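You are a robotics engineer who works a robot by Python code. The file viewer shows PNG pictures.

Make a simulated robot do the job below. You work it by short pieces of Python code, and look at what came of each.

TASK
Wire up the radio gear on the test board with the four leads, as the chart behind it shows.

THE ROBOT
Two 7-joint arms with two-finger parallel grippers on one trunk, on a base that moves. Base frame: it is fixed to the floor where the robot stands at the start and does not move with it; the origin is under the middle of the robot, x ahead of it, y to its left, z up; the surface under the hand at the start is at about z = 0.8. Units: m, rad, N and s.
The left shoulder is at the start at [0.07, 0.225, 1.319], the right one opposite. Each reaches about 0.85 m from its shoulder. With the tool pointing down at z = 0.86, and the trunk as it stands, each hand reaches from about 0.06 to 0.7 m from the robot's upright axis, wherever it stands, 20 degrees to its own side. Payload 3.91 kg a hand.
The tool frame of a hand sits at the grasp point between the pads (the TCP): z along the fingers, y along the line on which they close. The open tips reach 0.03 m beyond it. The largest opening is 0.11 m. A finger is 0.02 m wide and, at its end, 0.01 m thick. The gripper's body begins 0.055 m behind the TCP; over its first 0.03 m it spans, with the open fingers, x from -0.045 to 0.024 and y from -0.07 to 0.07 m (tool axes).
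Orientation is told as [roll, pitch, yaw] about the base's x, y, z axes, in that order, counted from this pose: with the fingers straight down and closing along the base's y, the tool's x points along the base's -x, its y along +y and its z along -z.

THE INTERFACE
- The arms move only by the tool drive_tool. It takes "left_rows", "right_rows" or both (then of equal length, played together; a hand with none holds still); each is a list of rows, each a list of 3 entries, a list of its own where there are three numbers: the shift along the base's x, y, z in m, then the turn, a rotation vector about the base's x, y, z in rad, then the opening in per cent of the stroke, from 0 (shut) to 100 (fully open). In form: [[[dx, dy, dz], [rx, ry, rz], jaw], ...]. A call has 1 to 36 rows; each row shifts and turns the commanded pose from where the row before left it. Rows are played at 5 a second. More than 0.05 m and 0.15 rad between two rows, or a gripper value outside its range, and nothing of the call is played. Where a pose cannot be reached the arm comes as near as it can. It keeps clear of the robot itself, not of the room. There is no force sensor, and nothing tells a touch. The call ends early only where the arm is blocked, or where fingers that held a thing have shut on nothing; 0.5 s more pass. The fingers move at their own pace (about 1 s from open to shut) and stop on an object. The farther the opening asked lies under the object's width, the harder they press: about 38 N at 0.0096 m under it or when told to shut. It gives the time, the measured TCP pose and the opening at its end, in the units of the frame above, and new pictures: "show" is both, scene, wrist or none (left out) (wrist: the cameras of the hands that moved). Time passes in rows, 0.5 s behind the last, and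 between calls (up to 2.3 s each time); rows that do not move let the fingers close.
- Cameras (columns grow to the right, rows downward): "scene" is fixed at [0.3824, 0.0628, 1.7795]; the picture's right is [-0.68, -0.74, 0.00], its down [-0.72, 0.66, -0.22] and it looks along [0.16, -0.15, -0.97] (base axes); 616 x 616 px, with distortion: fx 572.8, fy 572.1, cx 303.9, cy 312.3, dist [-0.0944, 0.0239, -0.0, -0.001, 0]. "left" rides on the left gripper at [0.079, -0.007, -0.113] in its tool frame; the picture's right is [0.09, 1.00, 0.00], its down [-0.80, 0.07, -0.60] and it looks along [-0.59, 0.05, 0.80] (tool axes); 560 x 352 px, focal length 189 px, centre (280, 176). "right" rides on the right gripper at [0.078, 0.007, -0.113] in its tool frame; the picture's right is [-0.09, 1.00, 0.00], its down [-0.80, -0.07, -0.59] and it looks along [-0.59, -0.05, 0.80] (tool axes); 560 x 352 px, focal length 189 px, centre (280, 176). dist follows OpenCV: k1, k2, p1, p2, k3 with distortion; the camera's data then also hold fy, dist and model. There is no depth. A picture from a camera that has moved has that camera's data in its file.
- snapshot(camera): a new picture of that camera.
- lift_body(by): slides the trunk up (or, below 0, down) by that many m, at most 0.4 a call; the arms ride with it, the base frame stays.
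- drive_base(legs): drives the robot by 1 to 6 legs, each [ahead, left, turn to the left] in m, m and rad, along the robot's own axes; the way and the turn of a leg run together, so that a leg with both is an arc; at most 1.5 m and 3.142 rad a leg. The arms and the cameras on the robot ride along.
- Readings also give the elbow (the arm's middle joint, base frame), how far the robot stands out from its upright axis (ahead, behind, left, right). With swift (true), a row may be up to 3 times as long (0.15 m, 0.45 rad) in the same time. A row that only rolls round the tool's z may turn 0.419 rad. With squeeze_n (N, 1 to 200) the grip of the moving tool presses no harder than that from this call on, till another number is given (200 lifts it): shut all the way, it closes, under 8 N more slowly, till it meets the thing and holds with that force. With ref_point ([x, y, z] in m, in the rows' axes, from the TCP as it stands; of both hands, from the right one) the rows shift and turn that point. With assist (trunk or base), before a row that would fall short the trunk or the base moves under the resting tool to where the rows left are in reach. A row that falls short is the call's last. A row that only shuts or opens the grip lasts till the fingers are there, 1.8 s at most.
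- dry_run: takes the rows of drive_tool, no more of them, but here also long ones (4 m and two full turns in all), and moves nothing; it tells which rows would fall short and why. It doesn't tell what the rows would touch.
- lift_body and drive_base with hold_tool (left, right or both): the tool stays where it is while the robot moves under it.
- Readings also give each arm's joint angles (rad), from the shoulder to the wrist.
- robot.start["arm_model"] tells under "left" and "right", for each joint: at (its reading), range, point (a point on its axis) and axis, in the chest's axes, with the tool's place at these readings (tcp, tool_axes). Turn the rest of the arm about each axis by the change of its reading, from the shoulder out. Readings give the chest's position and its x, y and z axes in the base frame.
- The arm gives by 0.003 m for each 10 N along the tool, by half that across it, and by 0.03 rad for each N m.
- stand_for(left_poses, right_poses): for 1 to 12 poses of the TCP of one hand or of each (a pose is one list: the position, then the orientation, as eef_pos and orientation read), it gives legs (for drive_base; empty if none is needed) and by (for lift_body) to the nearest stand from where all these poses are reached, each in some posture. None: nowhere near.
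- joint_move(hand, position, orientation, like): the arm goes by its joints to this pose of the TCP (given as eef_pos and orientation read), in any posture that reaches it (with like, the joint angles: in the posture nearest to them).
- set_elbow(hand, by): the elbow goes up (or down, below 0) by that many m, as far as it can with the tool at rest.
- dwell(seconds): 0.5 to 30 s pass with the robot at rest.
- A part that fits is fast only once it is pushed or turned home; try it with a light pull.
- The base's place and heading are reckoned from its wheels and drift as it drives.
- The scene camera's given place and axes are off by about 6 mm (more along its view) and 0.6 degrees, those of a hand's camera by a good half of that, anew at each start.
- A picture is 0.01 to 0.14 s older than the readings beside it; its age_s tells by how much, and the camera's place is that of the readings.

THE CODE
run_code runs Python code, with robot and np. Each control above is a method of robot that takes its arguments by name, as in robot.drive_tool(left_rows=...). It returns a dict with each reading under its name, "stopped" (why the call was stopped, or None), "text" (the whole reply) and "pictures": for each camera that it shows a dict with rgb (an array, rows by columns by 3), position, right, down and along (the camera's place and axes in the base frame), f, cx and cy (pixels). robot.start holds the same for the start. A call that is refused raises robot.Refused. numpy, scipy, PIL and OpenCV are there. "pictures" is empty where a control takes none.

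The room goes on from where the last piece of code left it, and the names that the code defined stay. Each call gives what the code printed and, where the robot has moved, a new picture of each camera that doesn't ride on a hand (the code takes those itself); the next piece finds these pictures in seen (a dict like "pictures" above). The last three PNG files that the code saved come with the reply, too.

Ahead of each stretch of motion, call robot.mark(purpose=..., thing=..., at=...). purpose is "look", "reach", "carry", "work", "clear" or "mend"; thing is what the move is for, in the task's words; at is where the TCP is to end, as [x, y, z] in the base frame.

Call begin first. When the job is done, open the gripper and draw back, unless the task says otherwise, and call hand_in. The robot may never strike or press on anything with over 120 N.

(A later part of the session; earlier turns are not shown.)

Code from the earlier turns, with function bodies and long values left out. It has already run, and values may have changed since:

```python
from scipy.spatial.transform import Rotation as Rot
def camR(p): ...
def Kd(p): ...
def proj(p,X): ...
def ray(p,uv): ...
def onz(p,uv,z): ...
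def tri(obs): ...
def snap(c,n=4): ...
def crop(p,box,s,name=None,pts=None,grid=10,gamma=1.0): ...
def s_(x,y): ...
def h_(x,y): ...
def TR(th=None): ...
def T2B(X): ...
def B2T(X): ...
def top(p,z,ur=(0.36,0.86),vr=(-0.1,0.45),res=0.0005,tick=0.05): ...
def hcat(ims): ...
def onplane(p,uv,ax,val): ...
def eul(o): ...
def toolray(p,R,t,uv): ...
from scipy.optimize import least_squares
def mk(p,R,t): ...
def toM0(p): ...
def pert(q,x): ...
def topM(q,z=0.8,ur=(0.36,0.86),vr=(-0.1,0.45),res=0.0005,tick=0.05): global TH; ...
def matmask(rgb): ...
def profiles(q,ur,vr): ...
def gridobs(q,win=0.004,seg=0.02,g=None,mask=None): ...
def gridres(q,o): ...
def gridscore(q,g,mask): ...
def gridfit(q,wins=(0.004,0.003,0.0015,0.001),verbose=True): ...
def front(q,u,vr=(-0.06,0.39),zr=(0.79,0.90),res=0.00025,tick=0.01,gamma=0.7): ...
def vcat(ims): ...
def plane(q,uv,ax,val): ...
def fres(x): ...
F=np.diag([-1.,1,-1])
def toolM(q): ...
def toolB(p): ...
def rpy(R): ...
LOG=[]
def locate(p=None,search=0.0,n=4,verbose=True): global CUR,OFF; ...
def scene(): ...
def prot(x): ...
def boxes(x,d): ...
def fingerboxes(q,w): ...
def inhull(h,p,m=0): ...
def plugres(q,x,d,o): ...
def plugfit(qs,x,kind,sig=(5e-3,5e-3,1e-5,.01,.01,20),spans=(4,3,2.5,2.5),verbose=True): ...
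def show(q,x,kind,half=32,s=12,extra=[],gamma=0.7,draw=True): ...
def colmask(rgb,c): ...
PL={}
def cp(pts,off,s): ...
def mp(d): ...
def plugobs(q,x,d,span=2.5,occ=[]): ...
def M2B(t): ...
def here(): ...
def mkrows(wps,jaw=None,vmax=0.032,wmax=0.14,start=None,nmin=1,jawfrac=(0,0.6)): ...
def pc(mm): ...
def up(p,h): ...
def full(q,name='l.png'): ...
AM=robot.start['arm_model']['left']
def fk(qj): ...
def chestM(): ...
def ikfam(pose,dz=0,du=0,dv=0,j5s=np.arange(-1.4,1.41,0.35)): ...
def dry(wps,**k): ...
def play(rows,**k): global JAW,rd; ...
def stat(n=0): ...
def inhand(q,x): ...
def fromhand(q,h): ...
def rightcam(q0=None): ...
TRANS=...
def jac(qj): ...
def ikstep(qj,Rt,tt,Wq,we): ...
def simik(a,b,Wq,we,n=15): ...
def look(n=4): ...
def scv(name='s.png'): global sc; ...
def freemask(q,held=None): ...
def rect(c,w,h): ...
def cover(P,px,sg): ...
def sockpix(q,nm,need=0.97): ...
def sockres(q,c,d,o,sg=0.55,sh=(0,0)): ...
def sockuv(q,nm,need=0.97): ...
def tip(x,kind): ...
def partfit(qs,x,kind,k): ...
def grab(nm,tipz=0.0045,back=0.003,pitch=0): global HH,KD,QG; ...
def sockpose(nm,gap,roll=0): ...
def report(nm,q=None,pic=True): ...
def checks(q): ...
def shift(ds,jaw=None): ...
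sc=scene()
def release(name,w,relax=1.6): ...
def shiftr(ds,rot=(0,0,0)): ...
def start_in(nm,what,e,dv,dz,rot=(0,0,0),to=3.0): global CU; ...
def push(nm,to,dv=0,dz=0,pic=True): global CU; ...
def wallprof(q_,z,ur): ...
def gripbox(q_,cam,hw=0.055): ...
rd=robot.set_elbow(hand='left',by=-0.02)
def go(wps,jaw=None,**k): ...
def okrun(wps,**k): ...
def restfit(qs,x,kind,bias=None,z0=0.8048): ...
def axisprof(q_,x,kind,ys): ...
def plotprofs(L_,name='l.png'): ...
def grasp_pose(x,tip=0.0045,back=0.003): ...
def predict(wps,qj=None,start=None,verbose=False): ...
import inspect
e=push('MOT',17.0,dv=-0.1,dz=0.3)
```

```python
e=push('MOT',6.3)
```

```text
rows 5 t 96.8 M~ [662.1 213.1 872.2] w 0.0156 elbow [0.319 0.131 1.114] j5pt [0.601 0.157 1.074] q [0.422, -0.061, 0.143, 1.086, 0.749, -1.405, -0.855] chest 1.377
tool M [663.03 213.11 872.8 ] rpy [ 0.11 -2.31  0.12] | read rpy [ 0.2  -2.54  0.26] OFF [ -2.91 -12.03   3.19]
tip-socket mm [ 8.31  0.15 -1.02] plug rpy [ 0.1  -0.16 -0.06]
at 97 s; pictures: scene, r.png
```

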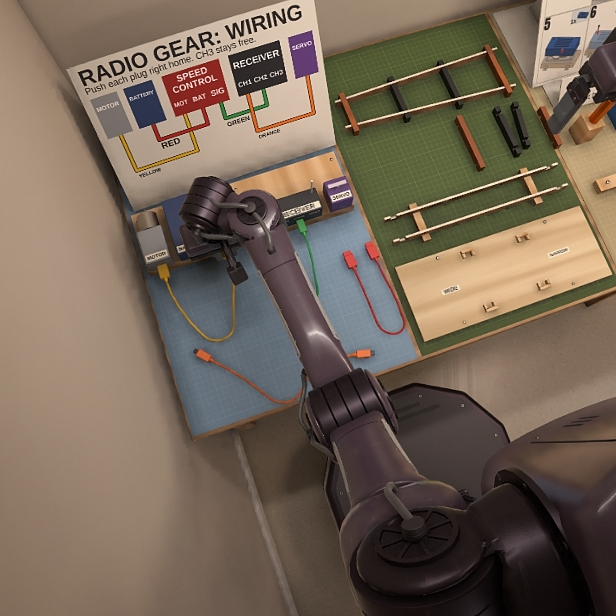

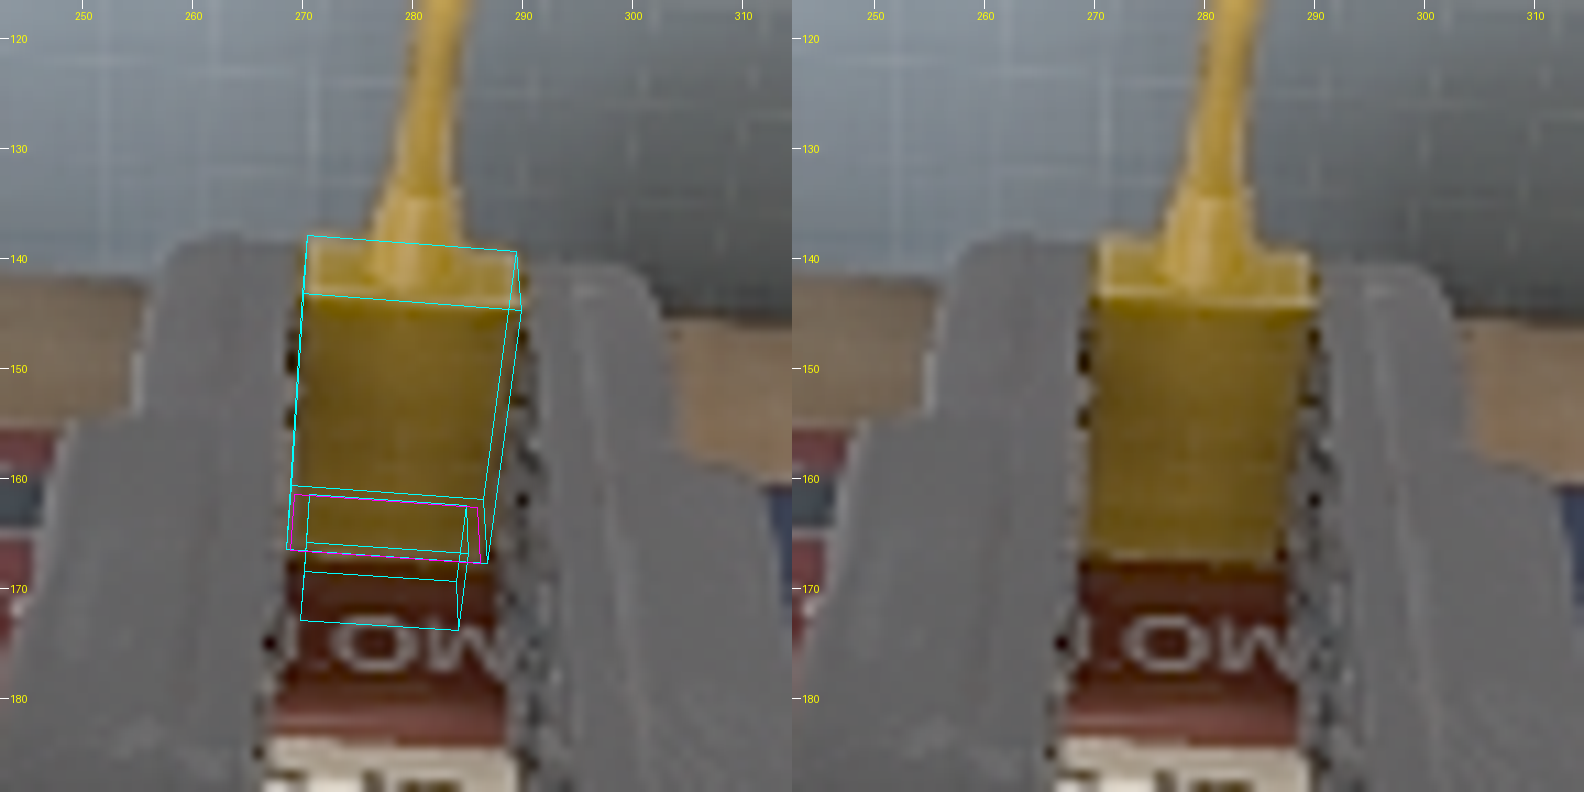

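```python
scv()
print(PL)
```

```text
{'G1': array([ 0.5992,  0.2846,  0.805 , -0.0001,  0.5   , 71.6206]), 'G2': array([ 0.6032,  0.2579,  0.805 ,  0.    ,  0.6   , 23.3957]), 'O1': array([ 0.5121,  0.3075,  0.8053, -0.2534,  0.7892, 39.0481]), 'O2': array([   0.4174,    0.0477,    0.8047,   -0.0002,    0.    , -111.2353]), 'Y1': array([   0.4592,    0.098 ,    0.8048,    0.    ,    0.    , -120.2   ]), 'Y2': array([   0.4458,    0.1358,    0.8056,   -0.    ,   -3.6   , -117.9454]), 'R1': array([0.5898, 0.0066, 0.8049, 0.9166, 0.7934, 3.7921]), 'R2': array([ 0.593 , -0.0374,  0.805 , -0.3975,  0.5661,  3.8778])}
at 97 s; pictures: s.png
```

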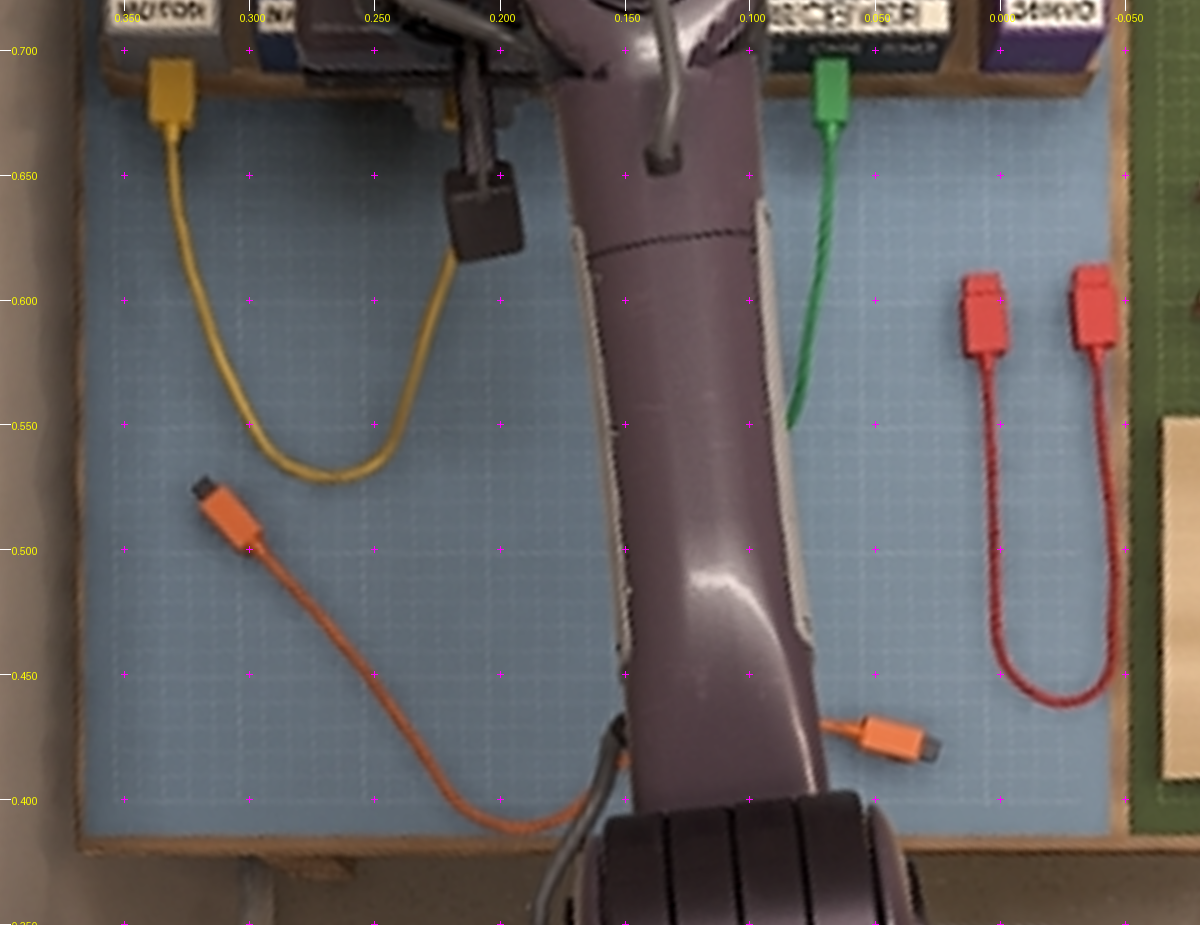

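```python
for n in ['R1','R2']:
    x=PL[n].copy();x[2]=0.8048;x[3]=0;x[4]=0;PL[n]=x
    plugfit([sc],x,'b')
g=grasp_pose(PL['R1']);hv=up(g,0.015);print(g)
h=here()
wps=[up(h,0.02),[0.615,0.11,0.893,0,0,2],[0.592,0.025,0.882,0,0,3.8],hv]
print(predict(wps,verbose=True))
r=robot.dry_run(left_rows=mkrows(wps)[0]);print(r['text'])
```

```text
plug [589.71   6.16 804.8 ] [-0.    0.    5.05] n 24 rms 0.14 mean -0.12
plug [593.26 -38.43 804.8 ] [0.   0.   5.34] n 23 rms 0.06 mean 0.02
[0.5868 0.0064 0.8345 0.     0.     3.7921]
[[ 0.66  0.21  0.87 -2.31  0.12  0.44 -0.06  0.15  1.05  0.74 -1.4  -0.85  0.33  0.13  0.16]
 [ 0.66  0.21  0.88 -2.31  0.12  0.44 -0.05  0.12  1.08  0.76 -1.43 -0.85  0.32  0.13  0.16]
 [ 0.66  0.2   0.89 -1.95  0.32  0.41 -0.04  0.06  1.14  0.81 -1.49 -0.85  0.32  0.14  0.15]
 [ 0.64  0.18  0.89 -1.19  0.78  0.37 -0.04 -0.03  1.19  0.87 -1.53 -0.82  0.31  0.13  0.12]
 [ 0.63  0.15  0.89 -0.54  1.26  0.33 -0.05 -0.11  1.24  0.93 -1.56 -0.79  0.3   0.13  0.09]
 [ 0.62  0.12  0.89 -0.09  1.75  0.3  -0.05 -0.2   1.27  0.99 -1.58 -0.76  0.29  0.13  0.07]
 [ 0.61  0.1   0.89 -0.    2.33  0.28 -0.06 -0.27  1.29  1.03 -1.59 -0.71  0.28  0.12  0.04]
 [ 0.6   0.07  0.89  0.    3.02  0.27 -0.09 -0.33  1.29  1.07 -1.58 -0.67  0.28  0.11  0.02]
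 [ 0.6   0.04  0.89  0.    3.63  0.27 -0.12 -0.38  1.27  1.09 -1.56 -0.63  0.28  0.1  -0.01]
 [ 0.59  0.02  0.87  0.    3.8   0.25 -0.19 -0.37  1.22  1.08 -1.48 -0.61  0.27  0.08 -0.03]
 [ 0.59  0.01  0.86  0.    3.79  0.24 -0.24 -0.31  1.18  1.03 -1.4  -0.6   0.27  0.07 -0.04]
 [ 0.59  0.01  0.85  0.    3.79  0.24 -0.26 -0.29  1.16  1.01 -1.37 -0.59  0.27  0.06 -0.04]]
pred [ 0.24 -0.26 -0.29  1.16  1.01 -1.37 -0.59] body margin -0.173 elbow vmax 0.135 j5pt vmax 0.157 |j5| max 1.09 j6 min -1.59
False
every row is in reach
at 97 s; pictures: scene
```

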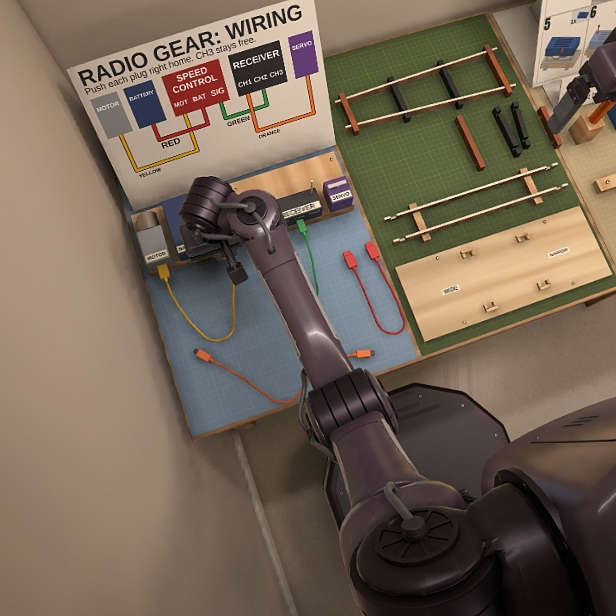

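```python
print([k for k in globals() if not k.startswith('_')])
for j in robot.start['arm_model']['left']['joints'] if 'joints' in robot.start['arm_model']['left'] else []:
    print(j)
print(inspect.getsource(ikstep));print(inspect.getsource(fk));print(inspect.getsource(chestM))
print(chestM())
print(rd['text'])
```

```text
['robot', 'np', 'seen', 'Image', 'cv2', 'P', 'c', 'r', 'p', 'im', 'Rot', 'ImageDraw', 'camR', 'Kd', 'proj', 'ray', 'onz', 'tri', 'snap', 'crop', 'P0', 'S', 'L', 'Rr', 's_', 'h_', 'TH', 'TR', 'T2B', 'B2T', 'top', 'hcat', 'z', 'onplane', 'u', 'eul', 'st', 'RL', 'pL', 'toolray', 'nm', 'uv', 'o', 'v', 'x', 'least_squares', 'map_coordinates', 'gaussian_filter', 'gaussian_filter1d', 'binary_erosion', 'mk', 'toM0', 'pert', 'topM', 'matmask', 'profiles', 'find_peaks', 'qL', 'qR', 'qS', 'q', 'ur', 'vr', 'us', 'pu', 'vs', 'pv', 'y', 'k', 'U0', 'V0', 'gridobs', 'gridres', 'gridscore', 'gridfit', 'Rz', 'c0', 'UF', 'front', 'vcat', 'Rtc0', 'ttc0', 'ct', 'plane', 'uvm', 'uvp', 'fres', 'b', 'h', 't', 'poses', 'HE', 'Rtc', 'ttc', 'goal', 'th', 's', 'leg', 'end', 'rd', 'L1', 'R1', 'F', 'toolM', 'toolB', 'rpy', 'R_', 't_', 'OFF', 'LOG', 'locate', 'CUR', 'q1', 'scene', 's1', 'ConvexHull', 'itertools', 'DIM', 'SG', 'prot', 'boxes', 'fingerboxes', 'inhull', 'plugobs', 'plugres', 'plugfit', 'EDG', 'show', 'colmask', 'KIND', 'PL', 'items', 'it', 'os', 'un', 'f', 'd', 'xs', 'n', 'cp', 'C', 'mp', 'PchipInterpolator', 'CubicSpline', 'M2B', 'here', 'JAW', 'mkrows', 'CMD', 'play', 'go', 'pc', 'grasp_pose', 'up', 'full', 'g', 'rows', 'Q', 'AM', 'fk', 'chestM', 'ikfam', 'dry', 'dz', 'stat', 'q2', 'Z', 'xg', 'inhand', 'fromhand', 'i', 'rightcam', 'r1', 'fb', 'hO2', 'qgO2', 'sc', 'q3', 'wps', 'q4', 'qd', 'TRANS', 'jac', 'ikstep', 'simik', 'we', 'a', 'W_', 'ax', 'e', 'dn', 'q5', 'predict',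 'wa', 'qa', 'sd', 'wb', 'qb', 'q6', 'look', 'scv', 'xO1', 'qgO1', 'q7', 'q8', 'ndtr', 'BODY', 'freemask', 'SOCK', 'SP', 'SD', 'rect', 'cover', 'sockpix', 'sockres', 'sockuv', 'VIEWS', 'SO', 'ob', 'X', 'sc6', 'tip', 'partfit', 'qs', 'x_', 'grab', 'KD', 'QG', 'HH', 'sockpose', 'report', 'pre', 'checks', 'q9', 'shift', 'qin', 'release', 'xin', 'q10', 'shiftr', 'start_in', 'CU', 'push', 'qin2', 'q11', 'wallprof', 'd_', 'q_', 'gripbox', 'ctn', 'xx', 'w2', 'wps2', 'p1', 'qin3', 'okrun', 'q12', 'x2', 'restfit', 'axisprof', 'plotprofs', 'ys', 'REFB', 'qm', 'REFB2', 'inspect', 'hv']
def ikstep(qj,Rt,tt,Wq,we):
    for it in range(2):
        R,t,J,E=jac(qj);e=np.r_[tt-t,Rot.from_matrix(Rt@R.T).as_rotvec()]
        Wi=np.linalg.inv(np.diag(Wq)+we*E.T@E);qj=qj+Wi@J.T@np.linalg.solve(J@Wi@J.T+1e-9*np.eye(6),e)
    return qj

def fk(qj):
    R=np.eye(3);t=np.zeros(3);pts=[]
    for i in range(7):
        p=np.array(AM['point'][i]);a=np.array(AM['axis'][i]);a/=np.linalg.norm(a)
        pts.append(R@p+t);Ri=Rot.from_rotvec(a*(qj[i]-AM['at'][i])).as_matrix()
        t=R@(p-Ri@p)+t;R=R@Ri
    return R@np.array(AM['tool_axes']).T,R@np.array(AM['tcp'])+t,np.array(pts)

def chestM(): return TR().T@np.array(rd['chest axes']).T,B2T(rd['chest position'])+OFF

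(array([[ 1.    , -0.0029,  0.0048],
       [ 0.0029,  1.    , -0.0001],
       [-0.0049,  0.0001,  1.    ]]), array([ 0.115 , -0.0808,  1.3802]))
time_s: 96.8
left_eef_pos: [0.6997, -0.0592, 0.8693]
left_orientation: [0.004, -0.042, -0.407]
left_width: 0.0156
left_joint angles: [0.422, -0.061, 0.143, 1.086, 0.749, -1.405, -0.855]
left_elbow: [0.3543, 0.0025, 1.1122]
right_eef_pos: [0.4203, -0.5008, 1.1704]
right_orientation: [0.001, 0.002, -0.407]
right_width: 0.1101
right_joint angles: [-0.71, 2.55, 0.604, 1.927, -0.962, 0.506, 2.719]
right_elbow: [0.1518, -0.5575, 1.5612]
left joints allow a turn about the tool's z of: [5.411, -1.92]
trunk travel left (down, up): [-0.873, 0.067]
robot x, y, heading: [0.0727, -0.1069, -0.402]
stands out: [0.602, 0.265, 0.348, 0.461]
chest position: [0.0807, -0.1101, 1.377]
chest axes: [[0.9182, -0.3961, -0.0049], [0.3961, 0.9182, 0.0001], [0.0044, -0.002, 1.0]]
at 97 s; pictures: none, as the robot has not moved
```

```python
print(AM['range'])
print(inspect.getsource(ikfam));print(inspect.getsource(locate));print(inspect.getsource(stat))
print(len(LOG),LOG[-1] if len(LOG) else None)
print(TRANS)
```

```text
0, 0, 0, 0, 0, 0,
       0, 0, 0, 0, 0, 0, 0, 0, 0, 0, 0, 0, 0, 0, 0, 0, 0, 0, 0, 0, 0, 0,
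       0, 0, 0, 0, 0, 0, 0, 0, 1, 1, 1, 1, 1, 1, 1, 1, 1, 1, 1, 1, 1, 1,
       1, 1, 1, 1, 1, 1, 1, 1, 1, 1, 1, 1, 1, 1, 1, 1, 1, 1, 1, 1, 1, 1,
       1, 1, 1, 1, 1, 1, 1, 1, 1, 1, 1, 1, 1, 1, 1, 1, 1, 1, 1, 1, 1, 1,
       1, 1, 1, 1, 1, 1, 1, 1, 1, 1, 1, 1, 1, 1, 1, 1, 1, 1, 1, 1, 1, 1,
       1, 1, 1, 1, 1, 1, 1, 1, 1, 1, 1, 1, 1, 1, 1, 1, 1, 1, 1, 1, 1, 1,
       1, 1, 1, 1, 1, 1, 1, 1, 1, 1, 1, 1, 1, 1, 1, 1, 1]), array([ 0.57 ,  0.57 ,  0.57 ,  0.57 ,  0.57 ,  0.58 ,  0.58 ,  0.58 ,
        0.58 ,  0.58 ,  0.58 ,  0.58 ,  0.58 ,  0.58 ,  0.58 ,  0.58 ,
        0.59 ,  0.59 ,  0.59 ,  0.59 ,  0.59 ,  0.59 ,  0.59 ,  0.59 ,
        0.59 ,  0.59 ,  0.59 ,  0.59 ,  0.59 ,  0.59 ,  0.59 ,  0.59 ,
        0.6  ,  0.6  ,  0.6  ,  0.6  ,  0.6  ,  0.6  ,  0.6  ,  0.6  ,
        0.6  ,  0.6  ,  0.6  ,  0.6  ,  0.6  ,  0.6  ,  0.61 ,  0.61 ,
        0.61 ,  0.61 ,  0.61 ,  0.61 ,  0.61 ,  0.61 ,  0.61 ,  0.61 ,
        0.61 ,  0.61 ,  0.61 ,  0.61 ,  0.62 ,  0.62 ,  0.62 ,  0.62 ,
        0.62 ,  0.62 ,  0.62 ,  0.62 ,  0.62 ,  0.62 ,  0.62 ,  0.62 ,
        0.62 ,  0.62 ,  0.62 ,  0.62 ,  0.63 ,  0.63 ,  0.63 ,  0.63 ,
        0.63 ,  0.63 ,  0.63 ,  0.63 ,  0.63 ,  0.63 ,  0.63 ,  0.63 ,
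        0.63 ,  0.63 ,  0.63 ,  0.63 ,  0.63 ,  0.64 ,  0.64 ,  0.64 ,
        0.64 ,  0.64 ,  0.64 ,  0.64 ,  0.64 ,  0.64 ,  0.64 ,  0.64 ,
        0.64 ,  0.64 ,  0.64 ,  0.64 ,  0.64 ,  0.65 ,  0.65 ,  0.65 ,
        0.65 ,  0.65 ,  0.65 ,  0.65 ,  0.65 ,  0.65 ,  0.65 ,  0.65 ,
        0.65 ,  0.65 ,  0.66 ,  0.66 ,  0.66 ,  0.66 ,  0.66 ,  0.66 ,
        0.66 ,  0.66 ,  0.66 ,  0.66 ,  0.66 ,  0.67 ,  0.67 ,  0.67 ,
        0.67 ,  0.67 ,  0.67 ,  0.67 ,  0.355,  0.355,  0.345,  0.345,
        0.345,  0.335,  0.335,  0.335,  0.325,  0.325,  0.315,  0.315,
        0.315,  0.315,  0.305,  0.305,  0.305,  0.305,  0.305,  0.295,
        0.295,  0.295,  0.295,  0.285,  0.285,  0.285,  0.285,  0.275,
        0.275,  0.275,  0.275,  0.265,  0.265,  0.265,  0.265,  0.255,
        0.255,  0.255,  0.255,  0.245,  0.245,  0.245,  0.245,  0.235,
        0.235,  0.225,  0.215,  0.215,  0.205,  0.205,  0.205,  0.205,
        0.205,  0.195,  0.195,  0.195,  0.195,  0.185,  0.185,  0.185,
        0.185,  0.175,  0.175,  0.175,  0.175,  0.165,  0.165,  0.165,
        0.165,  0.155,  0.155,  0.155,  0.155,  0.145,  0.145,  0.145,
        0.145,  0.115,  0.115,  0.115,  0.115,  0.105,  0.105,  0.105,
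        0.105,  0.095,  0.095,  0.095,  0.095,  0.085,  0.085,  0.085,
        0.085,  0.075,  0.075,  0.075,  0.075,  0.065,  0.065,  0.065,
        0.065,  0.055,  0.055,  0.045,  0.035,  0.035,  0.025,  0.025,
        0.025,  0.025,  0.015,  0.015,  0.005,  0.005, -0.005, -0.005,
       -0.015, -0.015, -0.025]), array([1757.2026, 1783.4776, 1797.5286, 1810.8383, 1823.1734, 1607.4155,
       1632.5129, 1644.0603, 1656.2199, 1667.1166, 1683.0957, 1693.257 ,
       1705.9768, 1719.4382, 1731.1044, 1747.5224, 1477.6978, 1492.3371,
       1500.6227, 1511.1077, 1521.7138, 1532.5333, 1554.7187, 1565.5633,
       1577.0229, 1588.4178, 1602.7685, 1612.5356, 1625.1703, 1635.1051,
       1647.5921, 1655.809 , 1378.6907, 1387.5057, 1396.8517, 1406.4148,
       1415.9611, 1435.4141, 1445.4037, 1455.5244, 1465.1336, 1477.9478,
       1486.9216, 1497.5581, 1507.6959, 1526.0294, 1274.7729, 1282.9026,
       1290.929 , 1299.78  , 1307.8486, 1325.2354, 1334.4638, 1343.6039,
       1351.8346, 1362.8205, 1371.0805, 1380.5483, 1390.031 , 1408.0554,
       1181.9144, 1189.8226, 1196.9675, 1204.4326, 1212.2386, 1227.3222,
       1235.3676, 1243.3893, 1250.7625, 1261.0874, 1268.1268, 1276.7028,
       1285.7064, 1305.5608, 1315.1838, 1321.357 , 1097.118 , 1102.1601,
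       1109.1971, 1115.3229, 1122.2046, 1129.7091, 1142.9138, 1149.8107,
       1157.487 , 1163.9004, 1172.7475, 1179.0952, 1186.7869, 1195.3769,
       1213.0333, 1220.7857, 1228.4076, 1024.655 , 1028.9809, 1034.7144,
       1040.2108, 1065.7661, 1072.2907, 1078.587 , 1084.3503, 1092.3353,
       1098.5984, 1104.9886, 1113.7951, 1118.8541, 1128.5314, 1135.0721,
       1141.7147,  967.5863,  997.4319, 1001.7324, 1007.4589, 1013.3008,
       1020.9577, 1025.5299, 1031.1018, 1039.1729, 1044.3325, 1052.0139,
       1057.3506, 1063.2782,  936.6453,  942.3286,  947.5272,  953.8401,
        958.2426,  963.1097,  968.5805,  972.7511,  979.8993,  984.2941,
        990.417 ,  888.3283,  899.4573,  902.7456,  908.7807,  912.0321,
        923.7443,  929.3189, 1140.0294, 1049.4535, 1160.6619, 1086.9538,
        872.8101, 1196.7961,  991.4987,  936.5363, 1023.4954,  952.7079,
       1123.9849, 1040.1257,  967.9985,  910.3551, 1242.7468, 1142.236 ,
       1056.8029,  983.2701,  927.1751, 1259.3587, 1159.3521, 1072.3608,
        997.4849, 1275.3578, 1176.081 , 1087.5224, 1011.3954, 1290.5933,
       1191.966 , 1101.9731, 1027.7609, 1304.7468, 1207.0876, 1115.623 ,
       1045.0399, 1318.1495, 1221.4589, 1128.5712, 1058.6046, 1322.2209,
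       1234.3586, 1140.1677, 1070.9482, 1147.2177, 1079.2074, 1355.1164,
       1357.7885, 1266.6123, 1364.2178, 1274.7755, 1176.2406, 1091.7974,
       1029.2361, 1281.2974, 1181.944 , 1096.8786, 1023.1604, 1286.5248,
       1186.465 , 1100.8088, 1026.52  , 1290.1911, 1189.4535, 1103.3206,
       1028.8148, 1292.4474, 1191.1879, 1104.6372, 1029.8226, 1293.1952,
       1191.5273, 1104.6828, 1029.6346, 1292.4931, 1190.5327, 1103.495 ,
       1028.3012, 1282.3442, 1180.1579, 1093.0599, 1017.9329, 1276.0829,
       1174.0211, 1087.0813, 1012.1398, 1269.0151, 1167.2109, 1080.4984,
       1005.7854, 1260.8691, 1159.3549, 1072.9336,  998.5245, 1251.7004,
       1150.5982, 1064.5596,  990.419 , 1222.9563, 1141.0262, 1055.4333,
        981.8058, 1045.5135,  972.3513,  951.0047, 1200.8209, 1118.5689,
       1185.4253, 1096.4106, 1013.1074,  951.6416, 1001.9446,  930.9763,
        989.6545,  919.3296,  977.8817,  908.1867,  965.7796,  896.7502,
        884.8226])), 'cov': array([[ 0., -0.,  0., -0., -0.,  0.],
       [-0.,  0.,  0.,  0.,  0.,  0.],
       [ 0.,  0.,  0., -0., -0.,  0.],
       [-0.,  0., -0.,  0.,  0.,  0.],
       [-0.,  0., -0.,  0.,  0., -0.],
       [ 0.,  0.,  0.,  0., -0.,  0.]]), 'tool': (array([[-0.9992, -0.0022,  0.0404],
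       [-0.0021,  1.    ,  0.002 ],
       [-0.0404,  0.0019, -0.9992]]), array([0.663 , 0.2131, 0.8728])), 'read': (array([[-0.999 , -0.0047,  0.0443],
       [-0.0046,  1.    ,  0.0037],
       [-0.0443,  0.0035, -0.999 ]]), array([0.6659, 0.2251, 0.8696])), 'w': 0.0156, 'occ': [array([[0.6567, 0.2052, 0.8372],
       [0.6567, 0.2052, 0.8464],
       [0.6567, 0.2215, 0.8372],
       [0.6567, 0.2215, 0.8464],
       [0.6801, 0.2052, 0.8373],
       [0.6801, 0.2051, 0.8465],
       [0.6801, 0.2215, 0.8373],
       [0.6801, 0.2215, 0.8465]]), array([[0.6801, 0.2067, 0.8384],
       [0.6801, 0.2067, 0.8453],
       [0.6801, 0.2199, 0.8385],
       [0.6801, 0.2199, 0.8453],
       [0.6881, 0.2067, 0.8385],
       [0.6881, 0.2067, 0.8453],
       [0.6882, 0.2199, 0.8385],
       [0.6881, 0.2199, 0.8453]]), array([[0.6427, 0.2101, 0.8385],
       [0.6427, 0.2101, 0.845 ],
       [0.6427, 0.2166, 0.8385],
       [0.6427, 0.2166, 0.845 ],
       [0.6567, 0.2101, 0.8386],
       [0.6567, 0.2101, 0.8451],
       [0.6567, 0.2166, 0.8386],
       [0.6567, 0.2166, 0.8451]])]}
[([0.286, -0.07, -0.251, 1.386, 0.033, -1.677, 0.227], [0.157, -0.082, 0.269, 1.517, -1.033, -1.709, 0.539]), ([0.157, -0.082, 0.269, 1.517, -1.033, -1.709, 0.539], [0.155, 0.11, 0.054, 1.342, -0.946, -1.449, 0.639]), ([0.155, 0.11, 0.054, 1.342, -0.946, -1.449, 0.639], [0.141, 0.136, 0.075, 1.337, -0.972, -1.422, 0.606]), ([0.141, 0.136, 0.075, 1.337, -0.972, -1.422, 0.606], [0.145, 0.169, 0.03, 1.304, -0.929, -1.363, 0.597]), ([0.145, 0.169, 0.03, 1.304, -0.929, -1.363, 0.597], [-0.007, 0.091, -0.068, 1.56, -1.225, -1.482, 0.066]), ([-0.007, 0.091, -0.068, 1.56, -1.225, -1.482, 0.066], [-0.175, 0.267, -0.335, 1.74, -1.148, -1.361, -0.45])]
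at 97 s; pictures: none, as the robot has not moved
```

```python
print(AM['range'])
def fam(p,q0,steps=np.arange(-0.3,0.5,0.08)):
    Rc,tc=chestM();Rt=Rc.T@Rot.from_euler('xyz',p[3:],degrees=True).as_matrix()@F;tt=(np.array(p[:3])-tc)@Rc
    print('pose',np.round(p,3))
    qj=np.array(q0,float)
    for j2 in steps:
        def res(y):
            R,t,P=fk(np.r_[y[0],j2,y[1:]]);return np.r_[t-tt,0.3*Rot.from_matrix(Rt@R.T).as_rotvec()]
        r=least_squares(res,np.delete(qj,1));qj=np.r_[r.x[0],j2,r.x[1:]];P=fk(qj)[2]@Rc.T+tc
        print(qj.round(2),'elbow',P[3].round(3),'err %.4f'%np.linalg.norm(r.fun))
q0=[0.24,-0.26,-0.29,1.16,1.01,-1.37,-0.59]
fam(g,q0);fam([0.6,0.06,0.89,0,0,3],q0);fam([0.665,-0.007,0.873,0,0,0],q0)
```

```text
[[-1.15192, 2.96706], [-0.40143, 2.56563], [-2.56563, 2.56563], [0.03491, 2.51327], [-1.46608, 1.46608], [-2.00713, 2.00713], [-3.00197, 3.00197]]
pose [0.587 0.006 0.834 0.    0.    3.792]
[ 0.25 -0.3  -0.21  1.1   0.98 -1.29 -0.62] elbow [0.268 0.053 1.108] err 0.0000
[ 0.21 -0.22 -0.29  1.16  0.79 -1.37 -0.38] elbow [0.26  0.074 1.099] err 0.0000
[ 0.18 -0.14 -0.34  1.22  0.49 -1.42 -0.07] elbow [0.252 0.097 1.092] err 0.0000
[ 0.18 -0.06 -0.33  1.26 -0.   -1.45  0.4 ] elbow [0.251 0.121 1.089] err 0.0000
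[ 0.26  0.02 -0.33  1.19 -0.64 -1.4   1.01] elbow [0.275 0.145 1.095] err 0.0000
[ 0.39  0.1  -0.45  1.09 -1.01 -1.27  1.44] elbow [0.309 0.167 1.11 ] err 0.0000
[ 0.53  0.18 -0.68  1.03 -1.17 -1.08  1.74] elbow [0.342 0.187 1.131] err 0.0000
[ 0.72  0.26 -1.05  1.01 -1.21 -0.78  2.01] elbow [0.379 0.206 1.164] err 0.0000
[ 0.92  0.34 -1.47  1.11 -1.13 -0.48  2.26] elbow [0.41  0.227 1.205] err 0.0102
[ 0.91  0.42 -1.48  1.22 -1.09 -0.47  2.28] elbow [0.403 0.25  1.209] err 0.0271
pose [0.6  0.06 0.89 0.   0.   3.  ]
[ 0.38 -0.3  -0.11  1.14  1.51 -1.33 -1.24] elbow [0.303 0.055 1.121] err 0.0000
[ 0.35 -0.22 -0.23  1.16  1.45 -1.45 -1.11] elbow [0.298 0.076 1.113] err 0.0000
[ 0.31 -0.14 -0.33  1.22  1.3  -1.54 -0.89] elbow [0.289 0.097 1.104] err 0.0000
[ 0.23 -0.06 -0.34  1.36  0.82 -1.6  -0.43] elbow [0.265 0.121 1.093] err 0.0000
[ 0.15  0.02 -0.31  1.48  0.2  -1.61  0.15] elbow [0.243 0.145 1.086] err 0.0184
[ 0.43  0.1  -0.21  1.15 -1.49 -1.39  1.69] elbow [0.322 0.171 1.117] err 0.0000
[ 0.49  0.18 -0.37  1.13 -1.51 -1.25  1.81] elbow [0.336 0.192 1.128] err 0.0000
[ 0.56  0.26 -0.54  1.14 -1.5  -1.09  1.91] elbow [0.349 0.213 1.141] err 0.0000
[ 0.65  0.34 -0.75  1.16 -1.46 -0.91  2.01] elbow [0.364 0.233 1.16 ] err 0.0000
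[ 0.79  0.42 -1.04  1.19 -1.39 -0.69  2.13] elbow [0.386 0.252 1.19 ] err 0.0000
pose [ 0.665 -0.007  0.873  0.     0.     0.   ]
[ 0.52 -0.3  -0.19  0.84  0.81 -1.35 -0.49] elbow [0.338 0.054 1.142] err 0.0000
[ 0.47 -0.22 -0.26  0.94  0.52 -1.43 -0.18] elbow [0.328 0.075 1.129] err 0.0000
[ 0.45 -0.14 -0.28  0.99  0.03 -1.46  0.28] elbow [0.325 0.098 1.122] err 0.0000
[ 0.54 -0.06 -0.29  0.91 -0.63 -1.41  0.9 ] elbow [0.348 0.122 1.133] err 0.0000
[ 0.72  0.02 -0.52  0.72 -1.05 -1.17  1.41] elbow [0.39  0.142 1.166] err 0.0000
[ 1.03  0.1  -1.35  0.67 -1.21 -0.44  1.99] elbow [0.439 0.157 1.23 ] err 0.0043
[ 1.06  0.18 -1.44  0.81 -1.19 -0.37  2.09] elbow [0.44  0.18  1.235] err 0.0163
[ 1.06  0.26 -1.48  0.95 -1.16 -0.36  2.14] elbow [0.437 0.204 1.237] err 0.0300
[ 1.06  0.34 -1.5   1.07 -1.13 -0.36  2.18] elbow [0.432 0.227 1.239] err 0.0452
[ 1.05  0.42 -1.51  1.18 -1.1  -0.36  2.2 ] elbow [0.424 0.25  1.241] err 0.0615
at 97 s; pictures: none, as the robot has not moved
```

```python
def predict(wps,qj=None,start=None,verbose=False):
    Q=mkrows(wps,start=start,vmax=0.012,wmax=0.05)[1];Rc,tc=chestM();qj=np.array(rd['left_joint angles'] if qj is None else qj)
    A=[]
    for p in Q:
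        Rt=Rc.T@Rot.from_euler('xyz',p[3:],degrees=True).as_matrix()@F;tt=(p[:3]-tc)@Rc
        lim=min(qj[1],-0.075)
        qn=ikstep(qj,Rt,tt,np.ones(7),0)
        if qn[1]<lim:
            qn=qj.copy();qn[1]=lim
            for _ in range(3): qn=ikstep(qn,Rt,tt,np.array([1,1e5,1,1,1,1,1]),0)
        qj=qn;P=fk(qj)[2]@Rc.T+tc;A.append(np.r_[qj,P[3,:2],P[4,1]])
    A=np.array(A)
    if verbose:
        with np.printoptions(linewidth=200): print(np.c_[Q[:,[0,1,2,4,5]],A][::3].round(2))
    global QPRED;QPRED=qj
    print('pred',qj.round(2),'j2 min %.3f'%A[:,1].min(),'elbow vmax %.3f'%A[:,8].max(),'j5pt vmax %.3f'%A[:,9].max(),'|j5| max %.2f'%abs(A[:,4]).max(),'j6 min %.2f'%A[:,5].min(),'max dq %.2f'%abs(np.diff(A[:,:7],axis=0)).max())
    return A[:,8].max()<0.28 and A[:,9].max()<0.338 and abs(A[:,4]).max()<1.3 and A[:,5].min()>=min(-1.62,A[0,5]) and abs(A[:,6]).max()<2.6
wps=[up(h,0.017),[0.645,0.12,0.888,0,-1,1],[0.612,0.03,0.877,0,0,3],hv]
print(predict(wps,verbose=True))
print(mkrows(wps)[1].round(3))
```

```text
[[ 0.66  0.21  0.87 -2.31  0.12  0.44 -0.06  0.15  1.05  0.74 -1.4  -0.85  0.33  0.13  0.16]
 [ 0.66  0.21  0.89 -2.21  0.18  0.43 -0.04  0.08  1.11  0.79 -1.47 -0.85  0.32  0.13  0.15]
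 [ 0.66  0.17  0.89 -1.71  0.46  0.4  -0.07  0.    1.14  0.84 -1.48 -0.81  0.31  0.12  0.12]
 [ 0.65  0.14  0.89 -1.23  0.79  0.36 -0.08 -0.09  1.18  0.79 -1.51 -0.67  0.3   0.12  0.09]
 [ 0.64  0.1   0.89 -0.79  1.25  0.32 -0.08 -0.17  1.23  0.67 -1.54 -0.47  0.29  0.12  0.07]
 [ 0.63  0.07  0.88 -0.35  1.93  0.28 -0.08 -0.23  1.27  0.51 -1.55 -0.24  0.28  0.12  0.05]
 [ 0.62  0.04  0.88 -0.03  2.73  0.24 -0.08 -0.28  1.3   0.32 -1.56  0.02  0.27  0.12  0.04]
 [ 0.6   0.02  0.86  0.    3.45  0.2  -0.08 -0.32  1.32  0.2  -1.52  0.19  0.26  0.12  0.03]
 [ 0.59  0.01  0.85  0.    3.79  0.17 -0.08 -0.34  1.3   0.17 -1.49  0.24  0.25  0.12  0.02]]
pred [ 0.17 -0.08 -0.34  1.3   0.17 -1.49  0.24] j2 min -0.075 elbow vmax 0.135 j5pt vmax 0.157 |j5| max 0.85 j6 min -1.56 max dq 0.09
True
[[ 0.663  0.213  0.873  0.108 -2.314  0.122]
 [ 0.663  0.213  0.883  0.108 -2.313  0.122]
 [ 0.66   0.194  0.89   0.078 -2.038  0.27 ]
 [ 0.654  0.163  0.889  0.035 -1.587  0.542]
 [ 0.648  0.132  0.888  0.005 -1.157  0.856]
 [ 0.64   0.101  0.887  0.    -0.755  1.304]
 [ 0.631  0.071  0.885  0.    -0.354  1.936]
 [ 0.619  0.042  0.88   0.    -0.053  2.667]
 [ 0.602  0.018  0.868  0.    -0.     3.355]
 [ 0.591  0.009  0.855  0.     0.     3.677]
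 [ 0.587  0.006  0.849  0.     0.     3.792]]
at 97 s; pictures: none, as the robot has not moved
```

```python
h=release('yellow plug in MOT',23,relax=1.8)
robot.mark(purpose='reach',thing='red lead, plug for BATTERY',at=M2B(g))
go(wps,jaw=pc(26),jawfrac=(0.3,0.7))
q=look(6)
x=plugfit([q],PL['R1'],'b');x2=plugfit([q],PL['R2'],'b')
hcat([show(q,x,'b',half=36,s=11),show(q,x,'b',half=36,s=11,draw=False)]).save('r.png');full(q)
```

```text
rows 2 t 97.7 M~ [662.5 212.6 874.3] w 0.0229 elbow [0.319 0.13  1.116] j5pt [0.601 0.157 1.076] q [0.426, -0.059, 0.143, 1.082, 0.749, -1.408, -0.853] chest 1.3779
pred [ 0.17 -0.08 -0.34  1.3   0.15 -1.48  0.26] j2 min -0.075 elbow vmax 0.134 j5pt vmax 0.157 |j5| max 0.84 j6 min -1.55 max dq 0.09
rows 10 t 101.2 M~ [585.4   5.9 852.1] w 0.026 elbow [0.251 0.095 1.093] j5pt [ 0.511 -0.016  1.05 ] q [0.185, -0.14, -0.379, 1.267, 0.684, -1.466, -0.222] chest 1.3772
tool M [585.51   6.16 851.87] rpy [0.23 0.08 3.68] | read rpy [ 0.39 -0.14  3.81] OFF [ -3.49 -12.01   4.12]
plug [589.74   6.85 804.8 ] [-0.    0.    4.04] n 65 rms 0.18 mean 0.13
plug [593.12 -37.59 804.8 ] [-0.    0.    4.81] n 59 rms 0.23 mean -0.18
at 101 s; pictures: scene, r.png, l.png
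```

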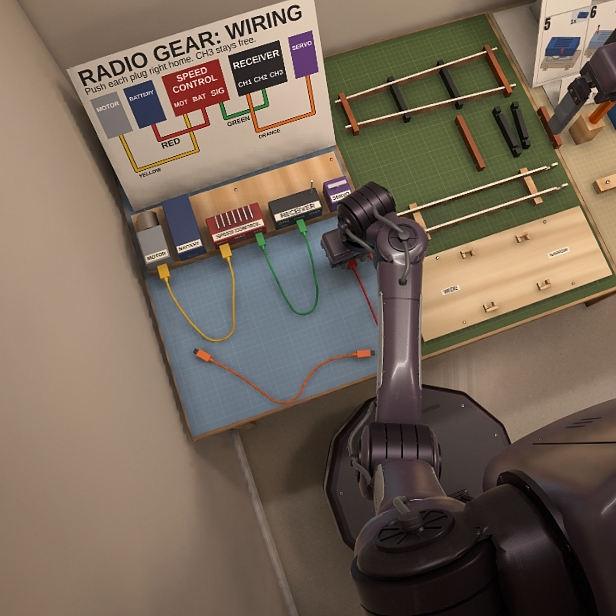

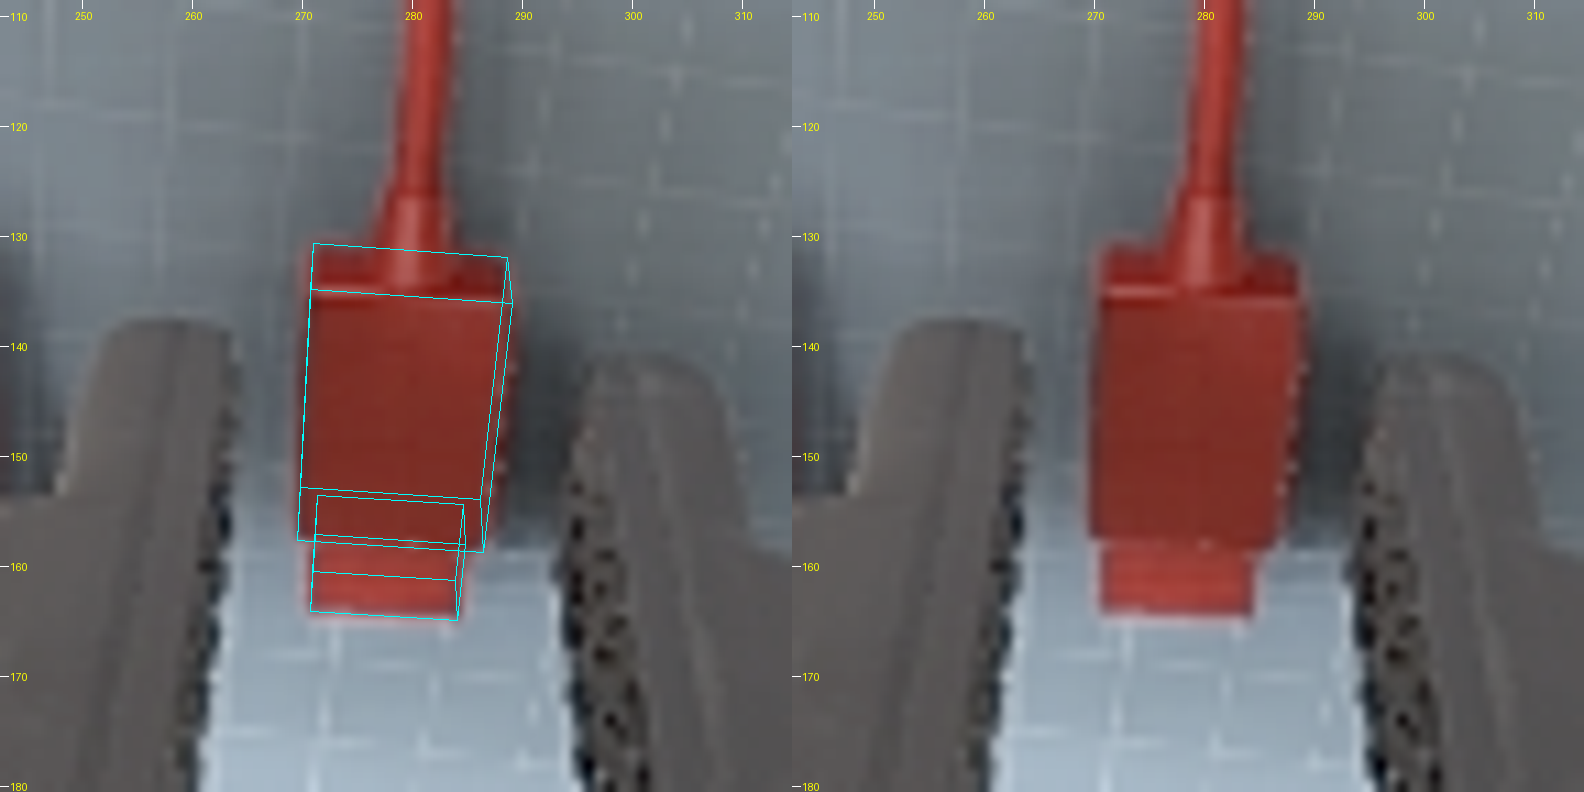

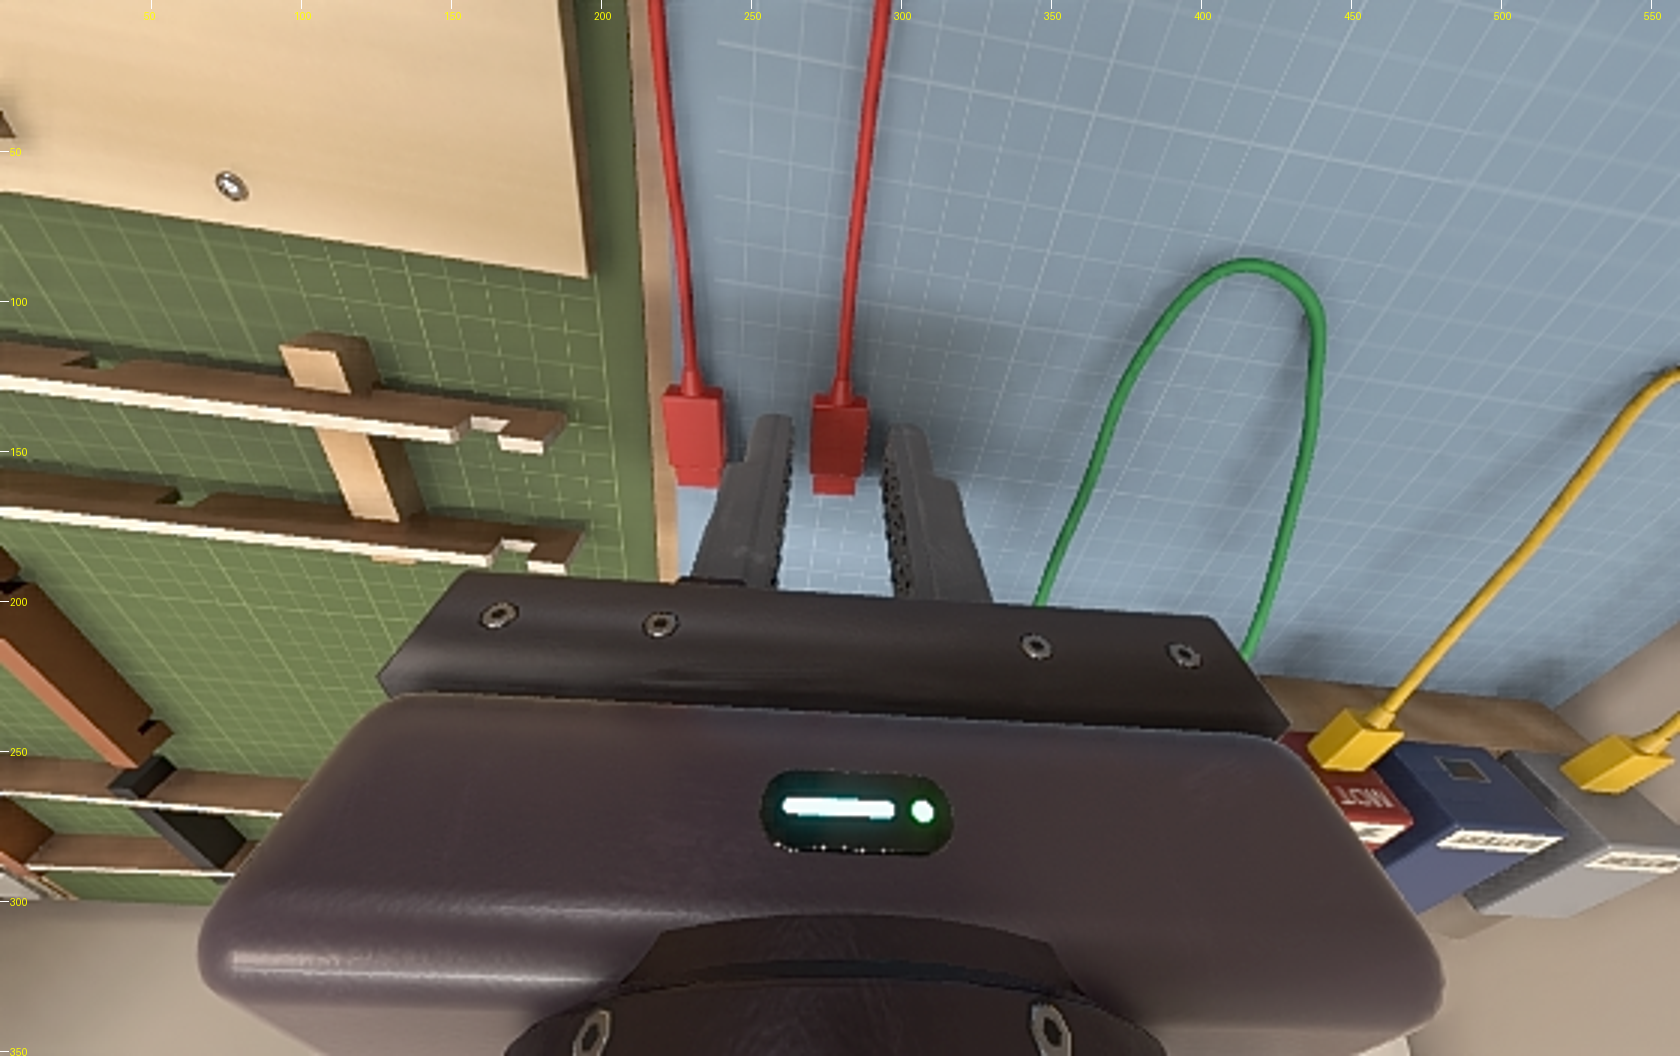

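```python
PL['R1']=x;PL['R2']=x2
grab('R1')
```

```text
rows 4 t 103.3 M~ [587.2   5.  835.3] w 0.0159 elbow [0.245 0.104 1.092] j5pt [0.508 0.005 1.036] q [0.166, -0.113, -0.337, 1.251, 0.365, -1.428, 0.059] chest 1.3776
tool M [586.68   6.44 834.17] rpy [-0.22 -0.12  4.12] | read rpy [-0.11 -0.32  4.33] OFF [ -3.49 -12.74   3.14]
expected in hand [  3.02   0.3  -29.38] [ 0.22  0.12 -0.08]
plug [589.4    6.59 804.8 ] [-0.22  0.    4.34] n 55 rms 0.12 mean -0.02
in hand [  2.65   0.07 -29.38] [0.   0.12 0.22] tip [ 22.4    0.14 -29.42]
at 103 s; pictures: scene, r.png
```

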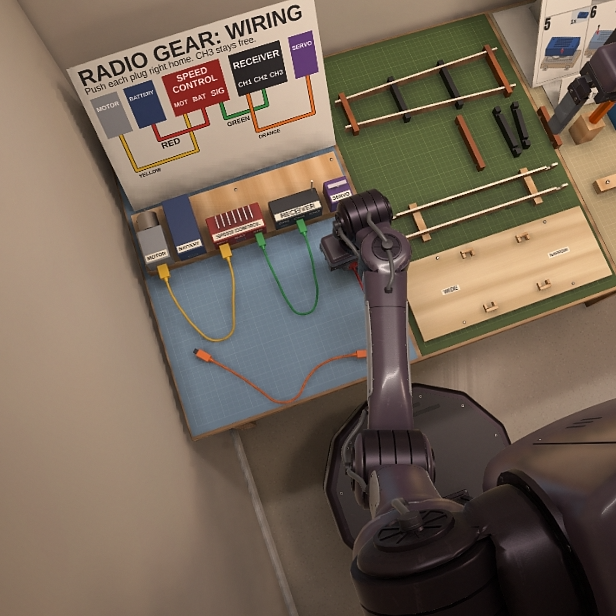

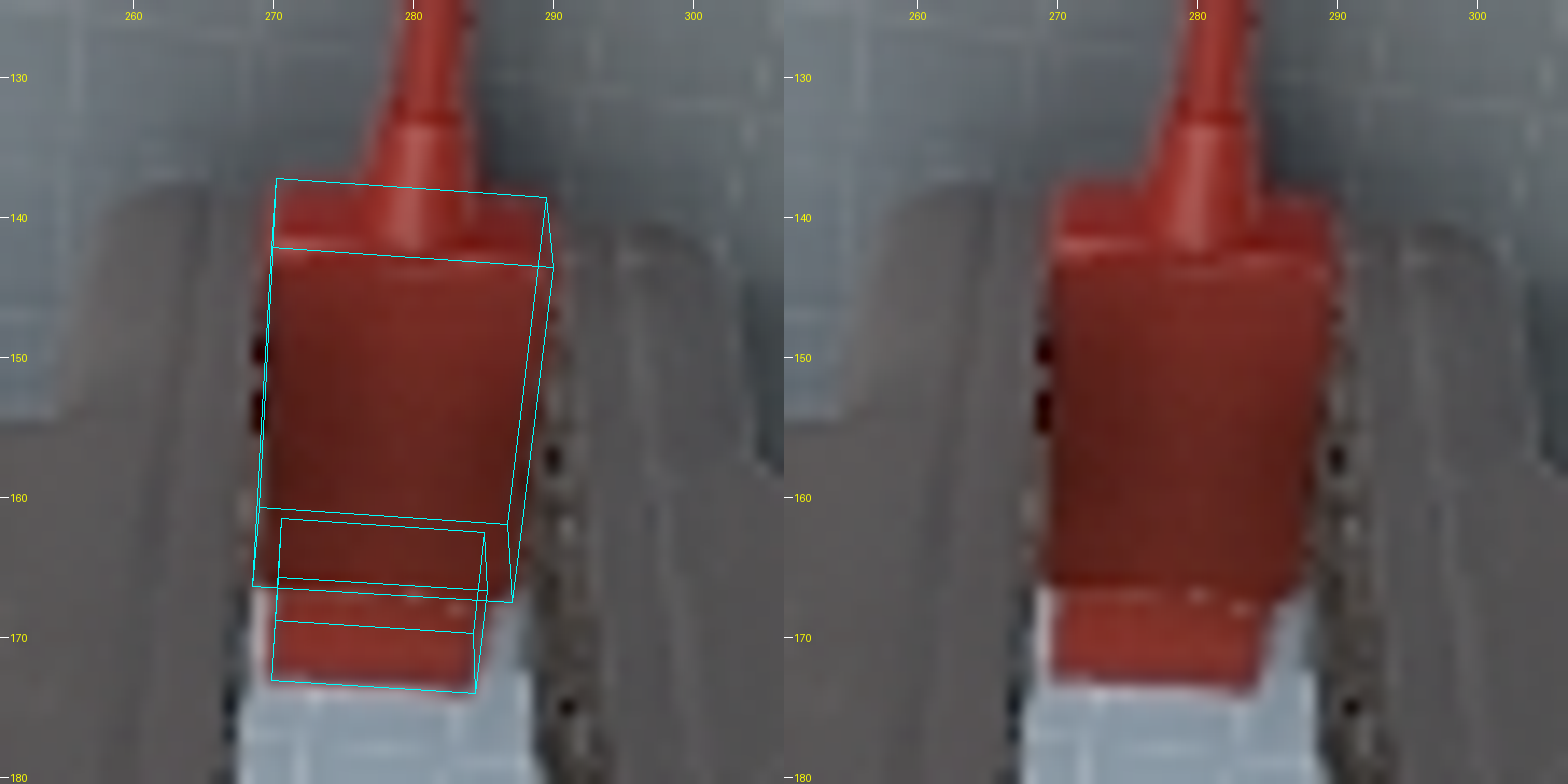

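```python
pre=sockpose('BATTERY',0.004);print(pre)
wps=[[0.591,0.011,0.86,0,0,6],[0.618,0.05,0.893,0,-1,13],[0.638,0.14,0.905,0,-1,26],[0.638,0.21,0.905,0,-1,22],[0.639,0.262,0.892,0,-1,5],pre+[-0.006,0,0.002,0,0,0],pre]
print(predict(wps,verbose=True))
r=robot.dry_run(left_rows=mkrows(wps)[0]);print(r['text']);print(len(mkrows(wps)[0]))
```

```text
[ 0.6534  0.2691  0.8723  0.     -0.1216 -0.2181]
[[ 0.59  0.01  0.83 -0.12  4.12  0.18 -0.11 -0.33  1.24  0.33 -1.43  0.08  0.25  0.1   0.01]
 [ 0.59  0.01  0.86 -0.    5.82  0.18 -0.09 -0.35  1.3   0.36 -1.5   0.1   0.25  0.11  0.01]
 [ 0.61  0.03  0.88 -0.61  9.73  0.21 -0.07 -0.32  1.35  0.38 -1.56  0.11  0.26  0.12  0.03]
 [ 0.62  0.06  0.9  -1.   14.63  0.24 -0.05 -0.26  1.35  0.4  -1.58  0.12  0.27  0.12  0.05]
 [ 0.63  0.09  0.9  -1.   21.01  0.27 -0.03 -0.2   1.34  0.42 -1.6   0.14  0.28  0.13  0.07]
 [ 0.64  0.13  0.9  -1.   25.55  0.28 -0.01 -0.12  1.34  0.43 -1.6   0.14  0.28  0.14  0.1 ]
 [ 0.64  0.16  0.9  -1.   25.47  0.28  0.01 -0.04  1.34  0.4  -1.6   0.08  0.28  0.15  0.14]
 [ 0.64  0.2   0.9  -1.   23.1   0.28  0.03  0.04  1.33  0.35 -1.6   0.    0.28  0.15  0.17]
 [ 0.64  0.23  0.9  -1.   16.99  0.3   0.05  0.13  1.31  0.26 -1.59 -0.11  0.28  0.16  0.2 ]
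 [ 0.64  0.26  0.9  -1.    8.48  0.31  0.06  0.2   1.27  0.17 -1.56 -0.24  0.29  0.17  0.23]
 [ 0.64  0.27  0.88 -0.23  0.23  0.35  0.08  0.24  1.15  0.08 -1.51 -0.33  0.3   0.17  0.24]]
pred [ 0.39  0.09  0.23  1.09  0.08 -1.48 -0.34] j2 min -0.113 elbow vmax 0.175 j5pt vmax 0.245 |j5| max 0.43 j6 min -1.60 max dq 0.07
True
every row is in reach
13
at 103 s; pictures: scene
```

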